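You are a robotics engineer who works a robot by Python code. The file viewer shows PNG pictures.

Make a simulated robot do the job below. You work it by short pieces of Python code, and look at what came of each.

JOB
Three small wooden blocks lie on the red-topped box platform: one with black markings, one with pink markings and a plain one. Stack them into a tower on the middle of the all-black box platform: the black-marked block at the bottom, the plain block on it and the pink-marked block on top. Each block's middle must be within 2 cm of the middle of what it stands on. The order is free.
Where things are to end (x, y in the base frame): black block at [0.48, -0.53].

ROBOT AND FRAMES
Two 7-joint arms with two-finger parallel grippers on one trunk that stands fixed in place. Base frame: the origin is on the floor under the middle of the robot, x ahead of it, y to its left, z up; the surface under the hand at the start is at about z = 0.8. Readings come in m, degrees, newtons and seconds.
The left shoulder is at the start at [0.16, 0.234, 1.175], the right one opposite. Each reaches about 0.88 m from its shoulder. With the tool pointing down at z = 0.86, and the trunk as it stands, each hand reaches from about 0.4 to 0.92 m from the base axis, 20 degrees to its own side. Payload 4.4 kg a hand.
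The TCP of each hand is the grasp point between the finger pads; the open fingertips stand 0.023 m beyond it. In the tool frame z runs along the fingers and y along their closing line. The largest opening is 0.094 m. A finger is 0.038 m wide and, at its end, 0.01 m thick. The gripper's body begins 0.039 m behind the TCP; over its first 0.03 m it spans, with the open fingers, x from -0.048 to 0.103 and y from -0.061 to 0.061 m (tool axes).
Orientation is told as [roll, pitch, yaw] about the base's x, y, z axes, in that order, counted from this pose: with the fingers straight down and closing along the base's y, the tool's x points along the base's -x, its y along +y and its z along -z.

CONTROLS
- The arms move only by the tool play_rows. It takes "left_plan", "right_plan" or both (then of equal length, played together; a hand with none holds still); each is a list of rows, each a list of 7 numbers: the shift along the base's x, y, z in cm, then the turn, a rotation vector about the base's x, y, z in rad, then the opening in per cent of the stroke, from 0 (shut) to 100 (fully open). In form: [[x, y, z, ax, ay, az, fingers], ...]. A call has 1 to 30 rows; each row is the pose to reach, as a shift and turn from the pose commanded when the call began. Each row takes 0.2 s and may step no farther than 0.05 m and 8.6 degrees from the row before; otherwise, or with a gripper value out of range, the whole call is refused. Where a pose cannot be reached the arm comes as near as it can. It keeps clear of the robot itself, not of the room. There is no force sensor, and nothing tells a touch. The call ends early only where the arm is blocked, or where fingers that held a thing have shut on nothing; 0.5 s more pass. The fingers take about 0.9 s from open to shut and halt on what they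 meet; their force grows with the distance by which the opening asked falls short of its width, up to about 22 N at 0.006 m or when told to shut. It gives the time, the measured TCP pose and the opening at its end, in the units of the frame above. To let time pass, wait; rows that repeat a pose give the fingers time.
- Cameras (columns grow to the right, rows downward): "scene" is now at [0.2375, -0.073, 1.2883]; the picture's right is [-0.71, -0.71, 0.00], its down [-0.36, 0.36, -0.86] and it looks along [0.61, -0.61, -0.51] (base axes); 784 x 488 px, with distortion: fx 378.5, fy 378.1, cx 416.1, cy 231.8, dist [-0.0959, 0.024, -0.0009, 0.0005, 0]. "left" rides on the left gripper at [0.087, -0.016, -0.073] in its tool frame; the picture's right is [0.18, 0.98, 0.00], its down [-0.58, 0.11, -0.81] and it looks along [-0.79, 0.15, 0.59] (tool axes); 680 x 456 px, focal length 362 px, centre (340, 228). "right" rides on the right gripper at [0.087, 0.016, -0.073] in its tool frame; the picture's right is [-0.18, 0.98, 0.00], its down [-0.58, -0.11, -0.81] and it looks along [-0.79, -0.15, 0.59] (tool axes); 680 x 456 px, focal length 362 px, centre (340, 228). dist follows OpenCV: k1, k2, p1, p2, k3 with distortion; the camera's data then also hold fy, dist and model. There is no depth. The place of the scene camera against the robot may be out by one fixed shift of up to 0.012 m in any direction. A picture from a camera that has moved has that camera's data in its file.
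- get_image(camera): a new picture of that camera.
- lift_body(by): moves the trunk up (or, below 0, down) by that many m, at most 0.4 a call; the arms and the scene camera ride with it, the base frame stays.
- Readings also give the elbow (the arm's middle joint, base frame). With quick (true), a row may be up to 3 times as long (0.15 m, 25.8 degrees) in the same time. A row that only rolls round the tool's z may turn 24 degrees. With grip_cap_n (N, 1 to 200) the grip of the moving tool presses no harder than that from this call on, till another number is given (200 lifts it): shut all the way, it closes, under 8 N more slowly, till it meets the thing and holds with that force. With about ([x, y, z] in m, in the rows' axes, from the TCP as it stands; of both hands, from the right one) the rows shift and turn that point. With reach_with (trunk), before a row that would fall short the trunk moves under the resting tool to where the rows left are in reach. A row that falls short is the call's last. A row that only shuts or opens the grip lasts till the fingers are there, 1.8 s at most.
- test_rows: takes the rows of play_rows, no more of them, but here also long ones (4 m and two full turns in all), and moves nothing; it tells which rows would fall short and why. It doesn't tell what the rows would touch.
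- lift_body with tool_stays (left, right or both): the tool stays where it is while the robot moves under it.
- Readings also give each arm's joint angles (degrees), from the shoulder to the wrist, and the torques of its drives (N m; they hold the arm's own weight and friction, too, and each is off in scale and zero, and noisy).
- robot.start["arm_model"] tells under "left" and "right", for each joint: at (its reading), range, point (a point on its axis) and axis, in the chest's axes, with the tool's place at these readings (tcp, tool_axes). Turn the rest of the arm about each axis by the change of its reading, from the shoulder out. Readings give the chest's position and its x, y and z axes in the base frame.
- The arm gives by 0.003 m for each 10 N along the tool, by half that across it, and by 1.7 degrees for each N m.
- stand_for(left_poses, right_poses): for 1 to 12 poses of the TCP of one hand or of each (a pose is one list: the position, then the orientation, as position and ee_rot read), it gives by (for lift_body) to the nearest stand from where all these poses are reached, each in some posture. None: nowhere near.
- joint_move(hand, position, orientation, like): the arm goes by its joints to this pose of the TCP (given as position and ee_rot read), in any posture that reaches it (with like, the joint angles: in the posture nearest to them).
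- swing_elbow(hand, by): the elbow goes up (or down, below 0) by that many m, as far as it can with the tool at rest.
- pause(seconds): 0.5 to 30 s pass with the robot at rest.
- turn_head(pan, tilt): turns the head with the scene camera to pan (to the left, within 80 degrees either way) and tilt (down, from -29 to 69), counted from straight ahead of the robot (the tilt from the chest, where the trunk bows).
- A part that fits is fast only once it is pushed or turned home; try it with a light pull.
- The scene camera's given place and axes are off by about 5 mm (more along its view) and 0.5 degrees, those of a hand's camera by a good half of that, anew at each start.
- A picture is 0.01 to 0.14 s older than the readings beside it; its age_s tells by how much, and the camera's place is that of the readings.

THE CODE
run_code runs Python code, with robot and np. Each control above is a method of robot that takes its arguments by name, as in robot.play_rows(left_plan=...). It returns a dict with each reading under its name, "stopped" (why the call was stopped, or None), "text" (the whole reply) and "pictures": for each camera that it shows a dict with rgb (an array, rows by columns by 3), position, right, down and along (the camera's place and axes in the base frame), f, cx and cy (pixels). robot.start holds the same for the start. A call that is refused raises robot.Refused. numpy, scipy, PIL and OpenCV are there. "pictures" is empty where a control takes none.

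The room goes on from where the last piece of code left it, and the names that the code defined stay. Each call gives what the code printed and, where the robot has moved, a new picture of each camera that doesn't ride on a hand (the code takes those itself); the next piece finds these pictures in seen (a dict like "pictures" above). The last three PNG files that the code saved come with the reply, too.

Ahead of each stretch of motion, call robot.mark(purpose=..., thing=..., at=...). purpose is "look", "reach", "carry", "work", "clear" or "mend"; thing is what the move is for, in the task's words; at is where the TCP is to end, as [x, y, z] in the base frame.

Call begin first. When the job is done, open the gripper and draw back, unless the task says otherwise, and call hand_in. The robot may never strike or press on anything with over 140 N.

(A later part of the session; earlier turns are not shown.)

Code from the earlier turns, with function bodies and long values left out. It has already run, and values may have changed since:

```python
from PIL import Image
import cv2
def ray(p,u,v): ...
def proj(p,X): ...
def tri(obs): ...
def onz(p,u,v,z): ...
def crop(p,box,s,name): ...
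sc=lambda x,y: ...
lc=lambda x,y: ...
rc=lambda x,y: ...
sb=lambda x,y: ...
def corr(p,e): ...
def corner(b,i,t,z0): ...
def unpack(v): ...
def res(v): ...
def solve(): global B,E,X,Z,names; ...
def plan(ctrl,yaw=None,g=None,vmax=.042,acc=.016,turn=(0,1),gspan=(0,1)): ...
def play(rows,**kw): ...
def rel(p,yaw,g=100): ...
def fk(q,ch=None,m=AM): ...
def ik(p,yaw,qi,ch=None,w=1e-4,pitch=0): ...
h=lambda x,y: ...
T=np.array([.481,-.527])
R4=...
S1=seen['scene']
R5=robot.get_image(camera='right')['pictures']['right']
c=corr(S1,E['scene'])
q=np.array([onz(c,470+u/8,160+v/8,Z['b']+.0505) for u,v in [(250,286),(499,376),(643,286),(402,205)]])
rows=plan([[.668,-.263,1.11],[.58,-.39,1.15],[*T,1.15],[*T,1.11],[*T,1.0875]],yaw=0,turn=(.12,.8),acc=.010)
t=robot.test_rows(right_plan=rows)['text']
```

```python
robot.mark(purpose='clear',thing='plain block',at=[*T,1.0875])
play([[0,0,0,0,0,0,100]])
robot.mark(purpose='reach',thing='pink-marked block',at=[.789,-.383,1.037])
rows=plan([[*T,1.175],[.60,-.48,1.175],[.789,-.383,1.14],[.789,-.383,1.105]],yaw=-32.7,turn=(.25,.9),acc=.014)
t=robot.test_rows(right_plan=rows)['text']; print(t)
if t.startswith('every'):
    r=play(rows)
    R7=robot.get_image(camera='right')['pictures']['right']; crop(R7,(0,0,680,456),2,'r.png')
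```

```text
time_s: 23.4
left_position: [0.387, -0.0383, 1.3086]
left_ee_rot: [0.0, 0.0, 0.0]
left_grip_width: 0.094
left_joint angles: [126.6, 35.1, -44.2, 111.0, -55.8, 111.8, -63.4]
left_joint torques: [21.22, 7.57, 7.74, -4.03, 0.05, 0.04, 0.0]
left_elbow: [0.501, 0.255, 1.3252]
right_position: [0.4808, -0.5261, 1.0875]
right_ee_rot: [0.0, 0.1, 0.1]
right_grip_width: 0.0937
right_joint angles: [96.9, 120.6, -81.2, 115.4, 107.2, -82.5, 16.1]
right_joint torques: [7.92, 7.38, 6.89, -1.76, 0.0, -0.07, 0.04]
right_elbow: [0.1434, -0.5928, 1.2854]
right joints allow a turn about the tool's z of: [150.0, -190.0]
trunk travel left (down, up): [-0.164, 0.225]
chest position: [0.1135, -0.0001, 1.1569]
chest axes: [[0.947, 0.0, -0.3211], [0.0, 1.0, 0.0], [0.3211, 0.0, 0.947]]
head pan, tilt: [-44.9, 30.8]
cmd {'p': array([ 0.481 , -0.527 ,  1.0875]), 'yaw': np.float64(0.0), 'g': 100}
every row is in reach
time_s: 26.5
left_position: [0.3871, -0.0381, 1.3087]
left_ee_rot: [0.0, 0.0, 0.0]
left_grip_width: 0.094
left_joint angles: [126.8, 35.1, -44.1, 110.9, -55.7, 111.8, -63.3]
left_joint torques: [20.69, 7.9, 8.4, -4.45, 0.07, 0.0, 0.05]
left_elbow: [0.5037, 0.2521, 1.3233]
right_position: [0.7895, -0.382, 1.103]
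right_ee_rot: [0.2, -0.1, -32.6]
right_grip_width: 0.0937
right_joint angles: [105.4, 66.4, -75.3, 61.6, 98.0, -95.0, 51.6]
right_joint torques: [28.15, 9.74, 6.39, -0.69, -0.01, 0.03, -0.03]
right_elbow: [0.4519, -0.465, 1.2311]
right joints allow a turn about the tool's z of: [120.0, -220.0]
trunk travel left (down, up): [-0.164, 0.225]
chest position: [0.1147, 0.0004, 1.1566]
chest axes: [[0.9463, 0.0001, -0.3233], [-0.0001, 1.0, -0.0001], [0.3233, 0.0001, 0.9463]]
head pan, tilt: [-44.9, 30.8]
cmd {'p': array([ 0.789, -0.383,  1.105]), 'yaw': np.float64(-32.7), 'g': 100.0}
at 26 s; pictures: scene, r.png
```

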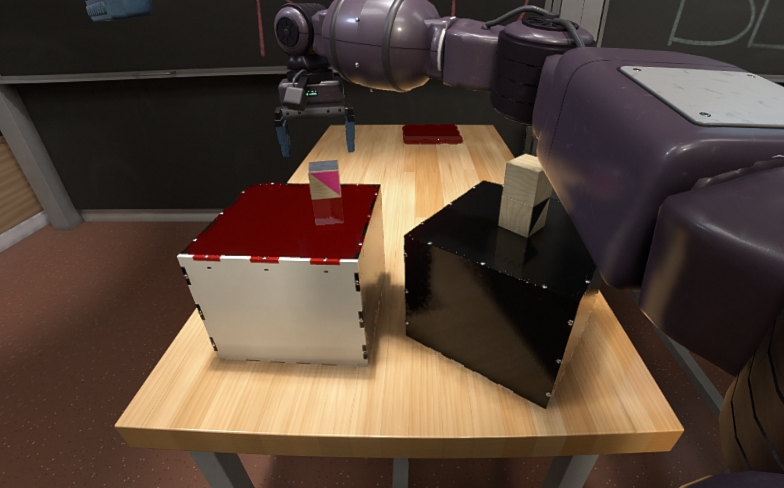

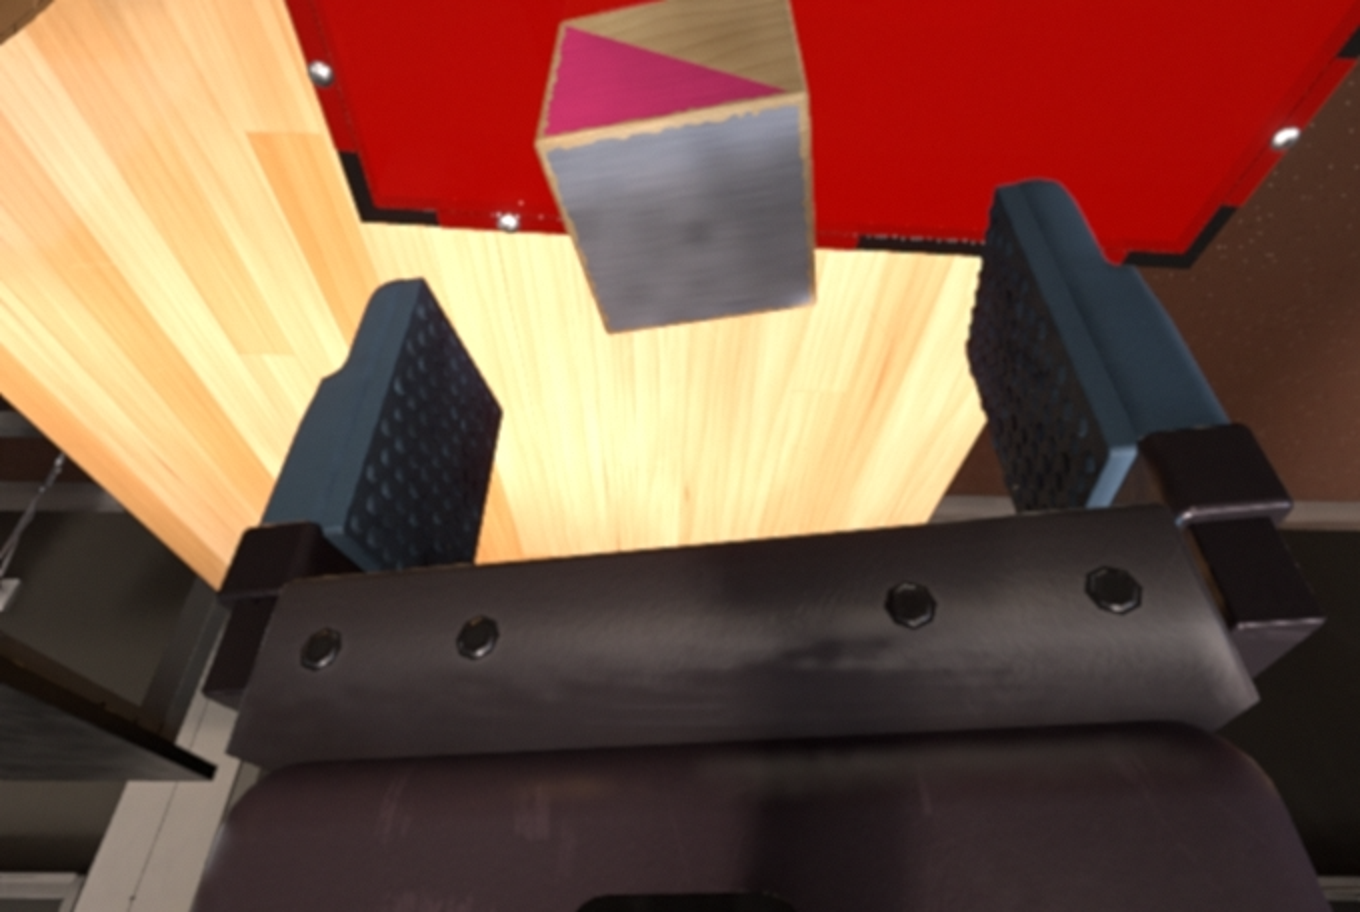

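```python
c=corr(R7,E['right'])
q=np.array([onz(c,*h(*u),Z['r']+.0503) for u in [(816,304),(808,92),(535,143),(608,334)]]); print(q.round(4),q.mean(0))
for i in range(4):
    d=q[(i+1)%4]-q[i]; print(np.linalg.norm(d).round(4),np.degrees(np.arctan2(d[1],d[0])).round(1))
S2=seen['scene']; c=corr(S2,E['scene'])
qn=np.array(r['right_joint angles']); p,Rm,J=fk(qn); print(J.round(3))
ax=np.cross(J[3]-J[2],J[5]-J[4]); ax/=np.linalg.norm(ax); ax*=-np.sign(ax[2]); print('elbow axis',ax)
im=cv2.resize(S2['rgb'][0:300,400:700],None,fx=4,fy=4,interpolation=cv2.INTER_CUBIC); im=(255*(im/255.)**.6).astype(np.uint8)
e1=np.cross(ax,[1,0,0]);e1/=np.linalg.norm(e1);e2=np.cross(ax,e1)
for L_,col in [(0,(255,255,0)),(.05,(0,255,0)),(.07,(255,0,0))]:
    ring=[J[3]+ax*L_+.045*(np.cos(a)*e1+np.sin(a)*e2) for a in np.linspace(0,6.28,40)]
    print(L_,min(x[2] for x in ring))
    for u,v in proj(c,np.array(ring)): cv2.circle(im,(int((u-400)*4),int(v*4)),2,col,-1)
Image.fromarray(im).save('s.png')
```

```text
[[ 0.8246 -0.3769  1.0524]
 [ 0.7831 -0.3498  1.0524]
 [ 0.7562 -0.392   1.0524]
 [ 0.7983 -0.4184  1.0524]] [ 0.79054322 -0.38428685  1.05240716]
0.0495 146.9
0.05 -122.4
0.0496 -32.1
0.0492 57.6
[[ 0.133 -0.17   1.15 ]
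 [ 0.162 -0.236  1.169]
 [ 0.243 -0.312  1.187]
 [ 0.453 -0.465  1.231]
 [ 0.567 -0.458  1.245]
 [ 0.789 -0.382  1.267]
 [ 0.789 -0.382  1.212]]
elbow axis [ 0.1307705  -0.10214815 -0.98613631]
0 1.2234542884340043
0.05 1.174147472688292
0.07 1.1544247463900068
at 26 s; pictures: s.png
```

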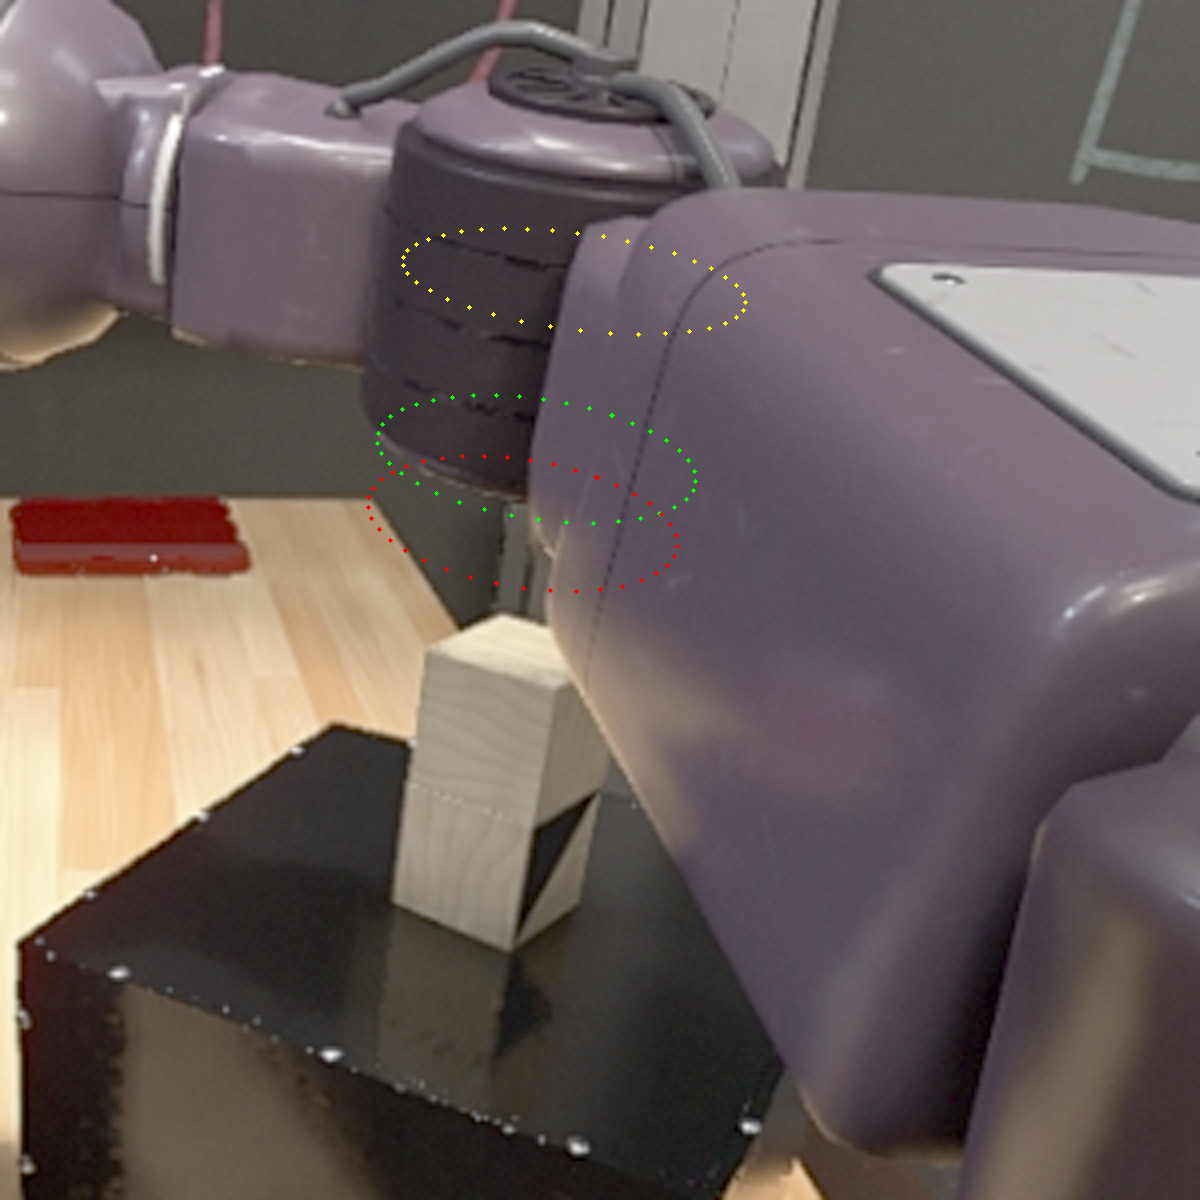

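```python
robot.mark(purpose='reach',thing='pink-marked block',at=[.7887,-.3855,1.0375])
rows=plan([[.7887,-.3855,1.0375]],yaw=-32.6,vmax=.03,acc=.012)
rows.append(rows[-1][:6]+[0])
r=play(rows)
R8=robot.get_image(camera='right')['pictures']['right']; crop(R8,(0,0,680,456),2,'r.png')
```

```text
time_s: 29.0
left_position: [0.3868, -0.0382, 1.3085]
left_ee_rot: [0.0, 0.0, 0.0]
left_grip_width: 0.094
left_joint angles: [126.5, 35.1, -44.2, 111.0, -55.9, 111.7, -63.5]
left_joint torques: [20.15, 7.79, 8.41, -3.75, 0.16, 0.01, 0.07]
left_elbow: [0.5037, 0.256, 1.3267]
right_position: [0.789, -0.3845, 1.0378]
right_ee_rot: [0.2, -0.1, -32.6]
right_grip_width: 0.0505
right_joint angles: [99.9, 65.8, -76.7, 63.1, 97.4, -88.5, 51.9]
right_joint torques: [26.18, 10.26, 5.81, -0.27, 0.05, -0.11, 0.06]
right_elbow: [0.4545, -0.4692, 1.2058]
right joints allow a turn about the tool's z of: [120.0, -220.0]
trunk travel left (down, up): [-0.164, 0.225]
chest position: [0.1133, 0.0002, 1.1575]
chest axes: [[0.9475, 0.0, -0.3196], [0.0, 1.0, -0.0001], [0.3196, 0.0001, 0.9475]]
head pan, tilt: [-44.9, 30.8]
cmd {'p': array([ 0.7887, -0.3855,  1.0375]), 'yaw': np.float64(-32.6), 'g': 0}
at 29 s; pictures: scene, r.png
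```

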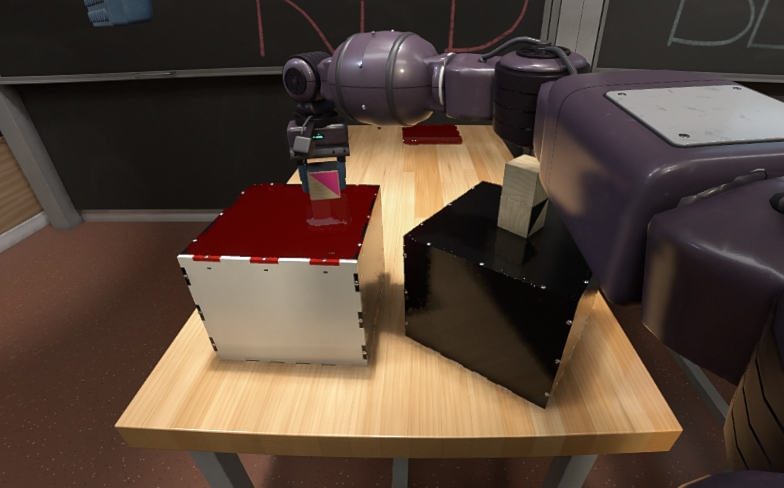

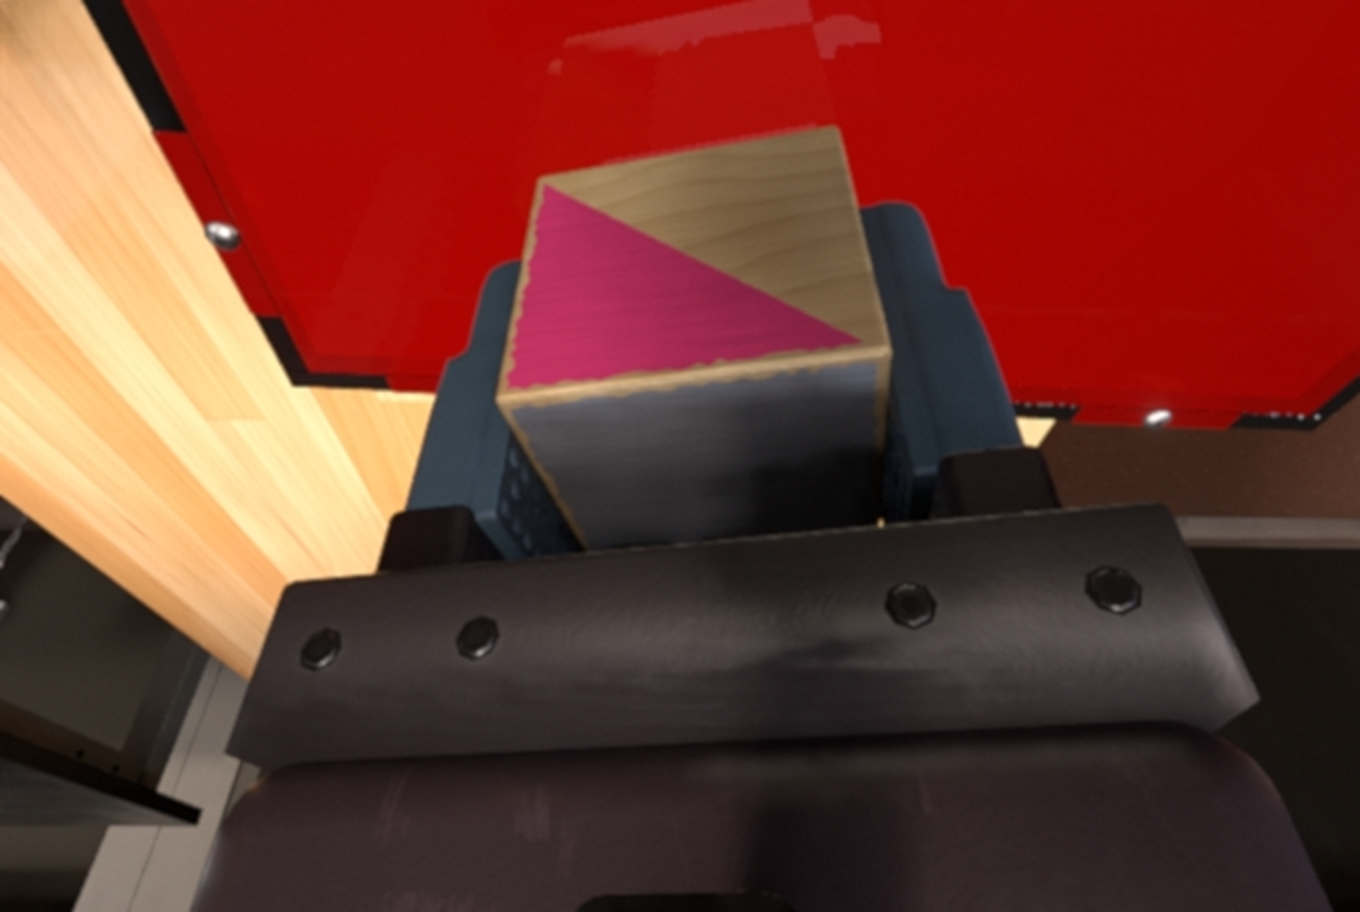

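```python
robot.mark(purpose='carry',thing='pink-marked block',at=[*T,1.1382])
rows=plan([[.7887,-.3855,1.15],[.66,-.445,1.195],[*T,1.20],[*T,1.16],[*T,1.1382]],yaw=0,turn=(.12,.8),acc=.010)
t=robot.test_rows(right_plan=rows)['text']; print(t)
if t.startswith('every'):
    r=play(rows)
    R9=robot.get_image(camera='right')['pictures']['right']; crop(R9,(0,0,680,456),2,'r.png')
    crop(robot.get_image(camera='scene')['pictures']['scene'],(460,90,610,260),6,'s.png')
```

```text
every row is in reach
time_s: 32.6
left_position: [0.387, -0.038, 1.3086]
left_ee_rot: [0.0, 0.0, 0.0]
left_grip_width: 0.094
left_joint angles: [126.9, 35.0, -44.1, 110.9, -55.7, 111.9, -63.3]
left_joint torques: [21.12, 8.52, 8.45, -4.01, 0.09, 0.09, 0.05]
left_elbow: [0.5028, 0.2542, 1.3255]
right_position: [0.481, -0.5274, 1.1398]
right_ee_rot: [0.3, 0.0, 0.0]
right_grip_width: 0.0505
right_joint angles: [101.0, 120.7, -76.7, 112.5, 109.9, -90.9, 15.7]
right_joint torques: [6.27, 5.85, 6.38, -1.88, -0.1, 0.19, 0.01]
right_elbow: [0.1387, -0.5937, 1.2843]
right joints allow a turn about the tool's z of: [150.0, -190.0]
trunk travel left (down, up): [-0.164, 0.225]
chest position: [0.1144, -0.0001, 1.1555]
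chest axes: [[0.946, -0.0001, -0.3241], [0.0, 1.0, -0.0003], [0.3241, 0.0002, 0.946]]
head pan, tilt: [-44.9, 30.8]
cmd {'p': array([ 0.481 , -0.527 ,  1.1382]), 'yaw': np.float64(0.0), 'g': 0.0}
at 33 s; pictures: scene, r.png, s.png
```

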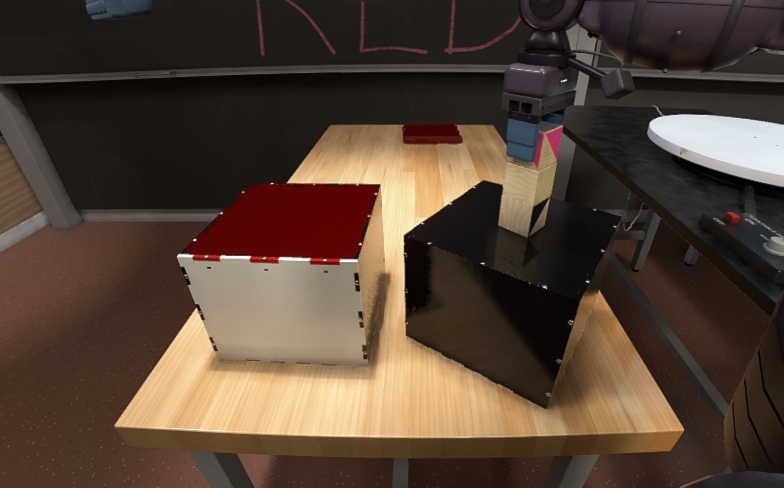

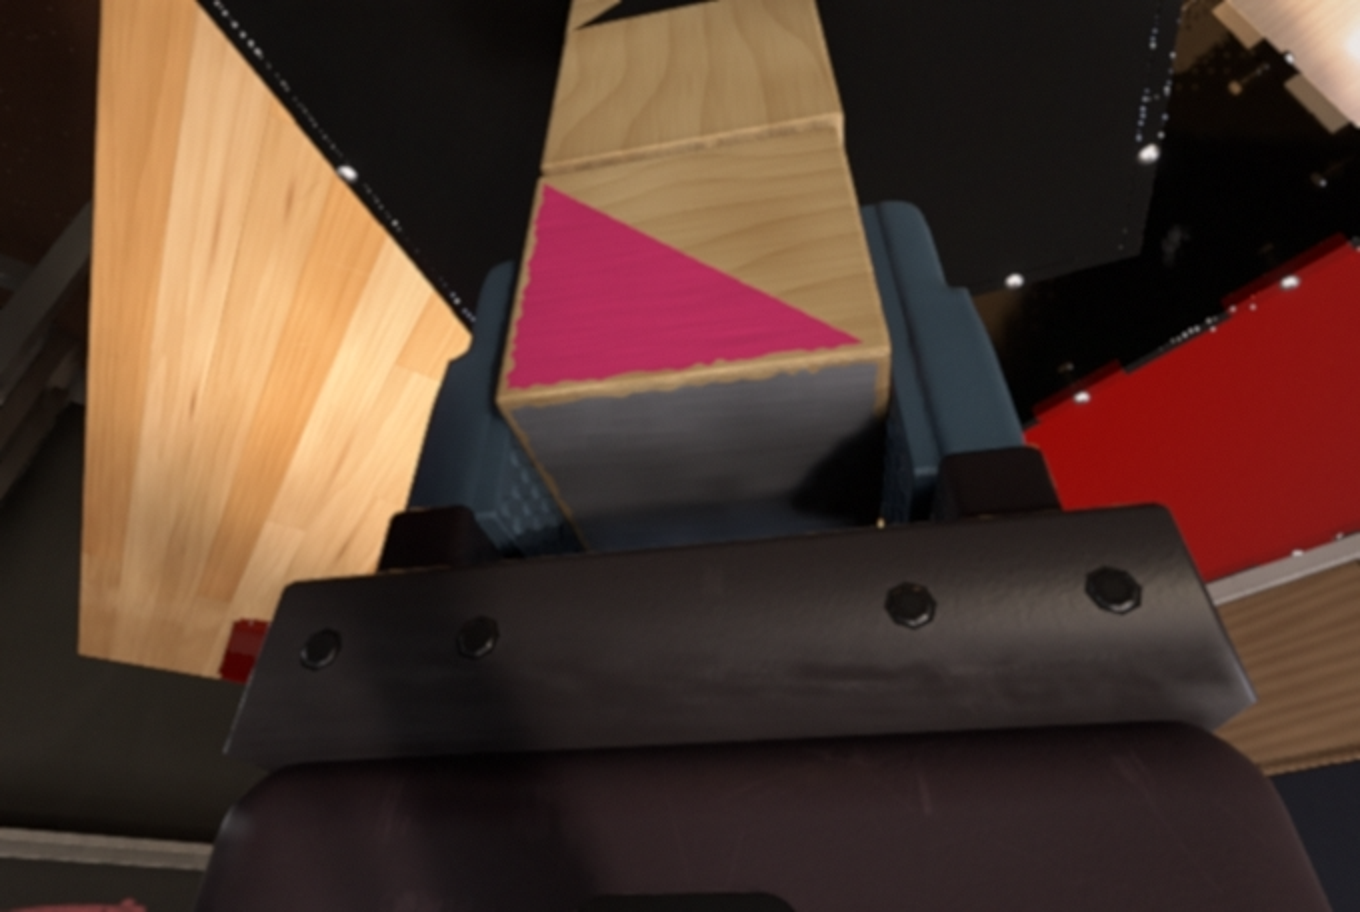

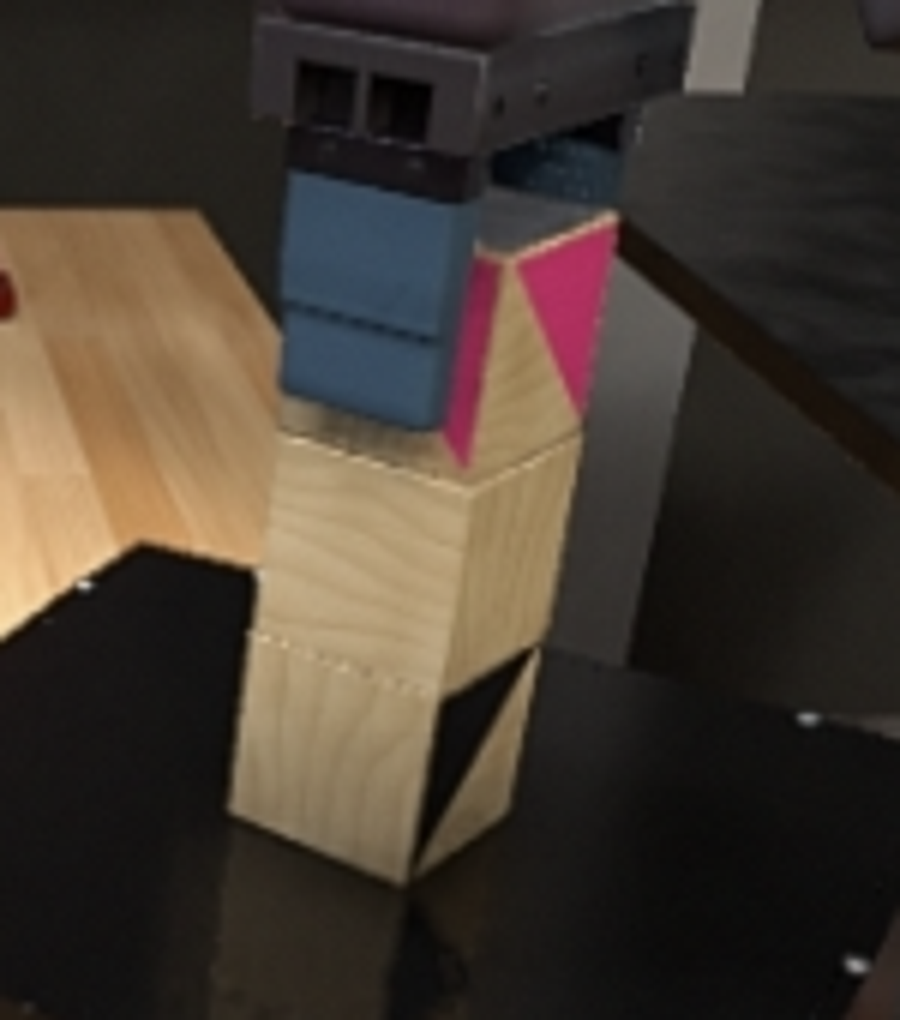

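```python
robot.mark(purpose='clear',thing='pink-marked block',at=[*T,1.26])
rows=[[0,0,0,0,0,0,100]]+[x[:6]+[100] for x in plan([[*T,1.26]],vmax=.035,acc=.012)]
t=robot.test_rows(right_plan=rows)['text']; print(t)
if t.startswith('every'):
    r=play(rows)
    R10=robot.get_image(camera='right')['pictures']['right']; crop(R10,(0,0,680,456),2,'r.png')
    S3=robot.get_image(camera='scene')['pictures']['scene']; crop(S3,(460,90,610,260),6,'s.png')
```

```text
every row is in reach
time_s: 35.2
left_position: [0.3871, -0.0382, 1.3085]
left_ee_rot: [0.0, 0.0, 0.0]
left_grip_width: 0.094
left_joint angles: [126.9, 35.0, -44.1, 110.9, -55.7, 111.9, -63.3]
left_joint torques: [20.76, 8.41, 8.15, -3.73, 0.07, 0.07, 0.07]
left_elbow: [0.503, 0.2534, 1.3248]
right_position: [0.4807, -0.5267, 1.2608]
right_ee_rot: [0.3, -0.1, 0.1]
right_grip_width: 0.0943
right_joint angles: [105.8, 116.3, -62.4, 102.4, 113.6, -110.6, 16.9]
right_joint torques: [8.09, 4.33, 6.38, -1.76, -0.05, 0.04, 0.05]
right_elbow: [0.1691, -0.591, 1.2876]
right joints allow a turn about the tool's z of: [150.0, -190.0]
trunk travel left (down, up): [-0.164, 0.225]
chest position: [0.1146, -0.0003, 1.1554]
chest axes: [[0.9459, 0.0, -0.3246], [0.0, 1.0, -0.0001], [0.3246, 0.0001, 0.9459]]
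head pan, tilt: [-44.9, 30.8]
cmd {'p': array([ 0.481, -0.527,  1.26 ]), 'yaw': np.float64(0.0), 'g': 100}
at 35 s; pictures: scene, r.png, s.png
```

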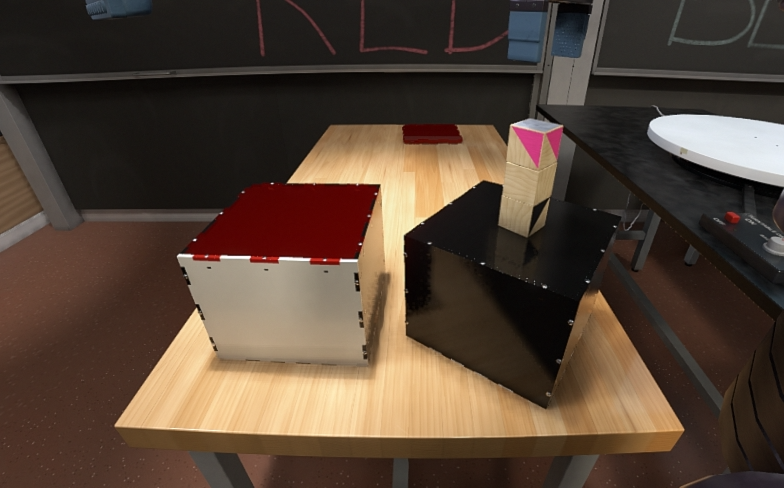

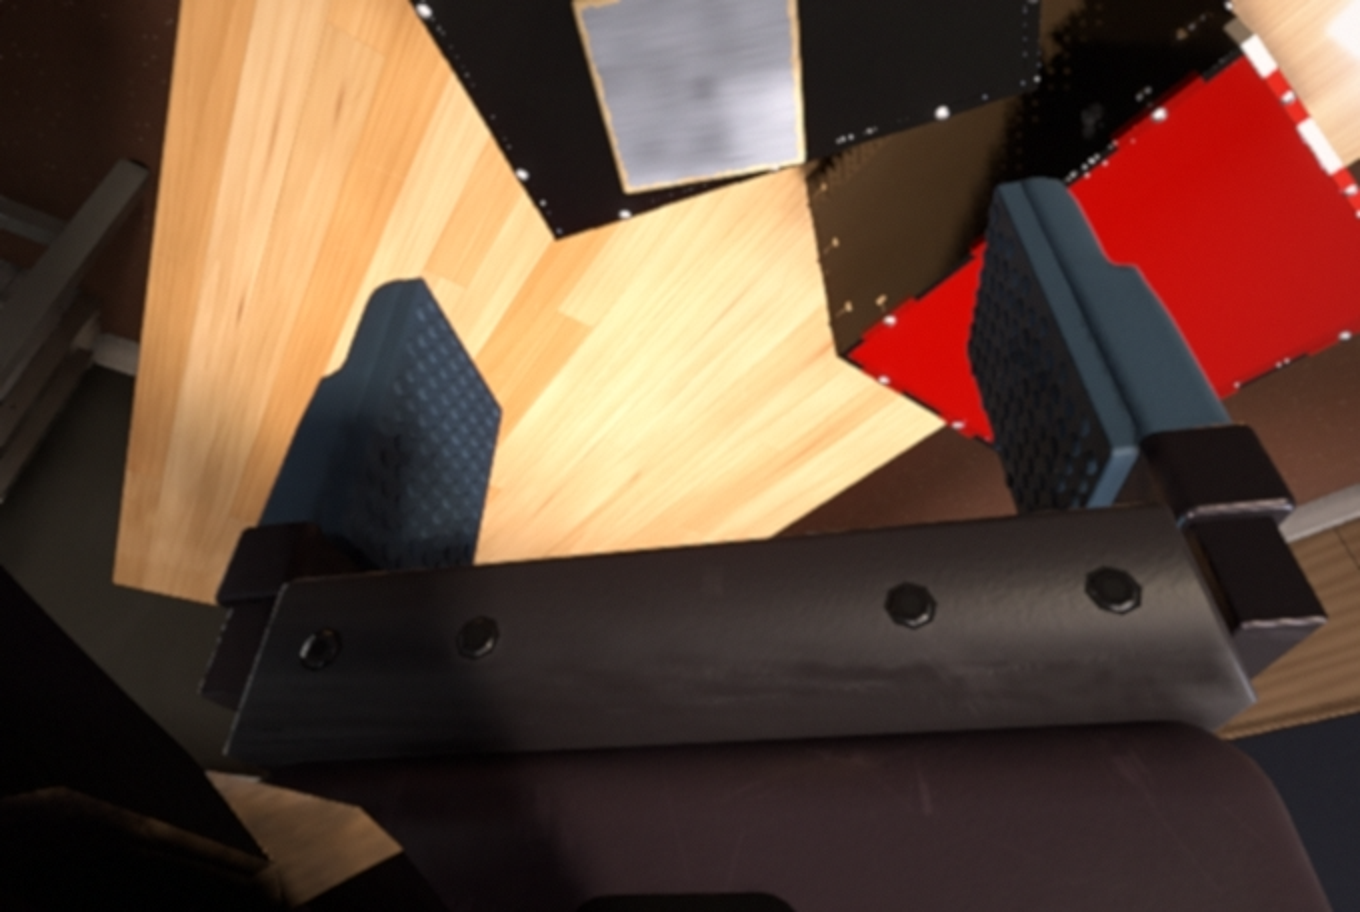

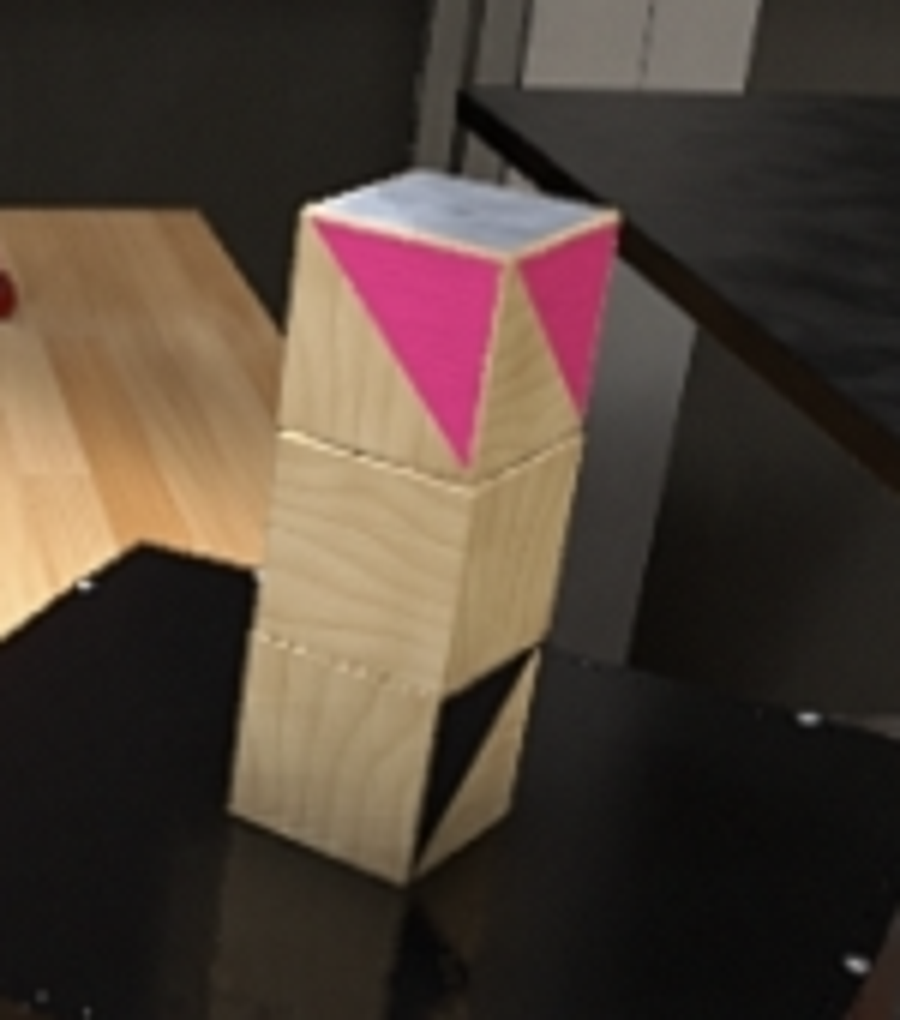

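Request:
hand_in()

```text
Handed in.
```

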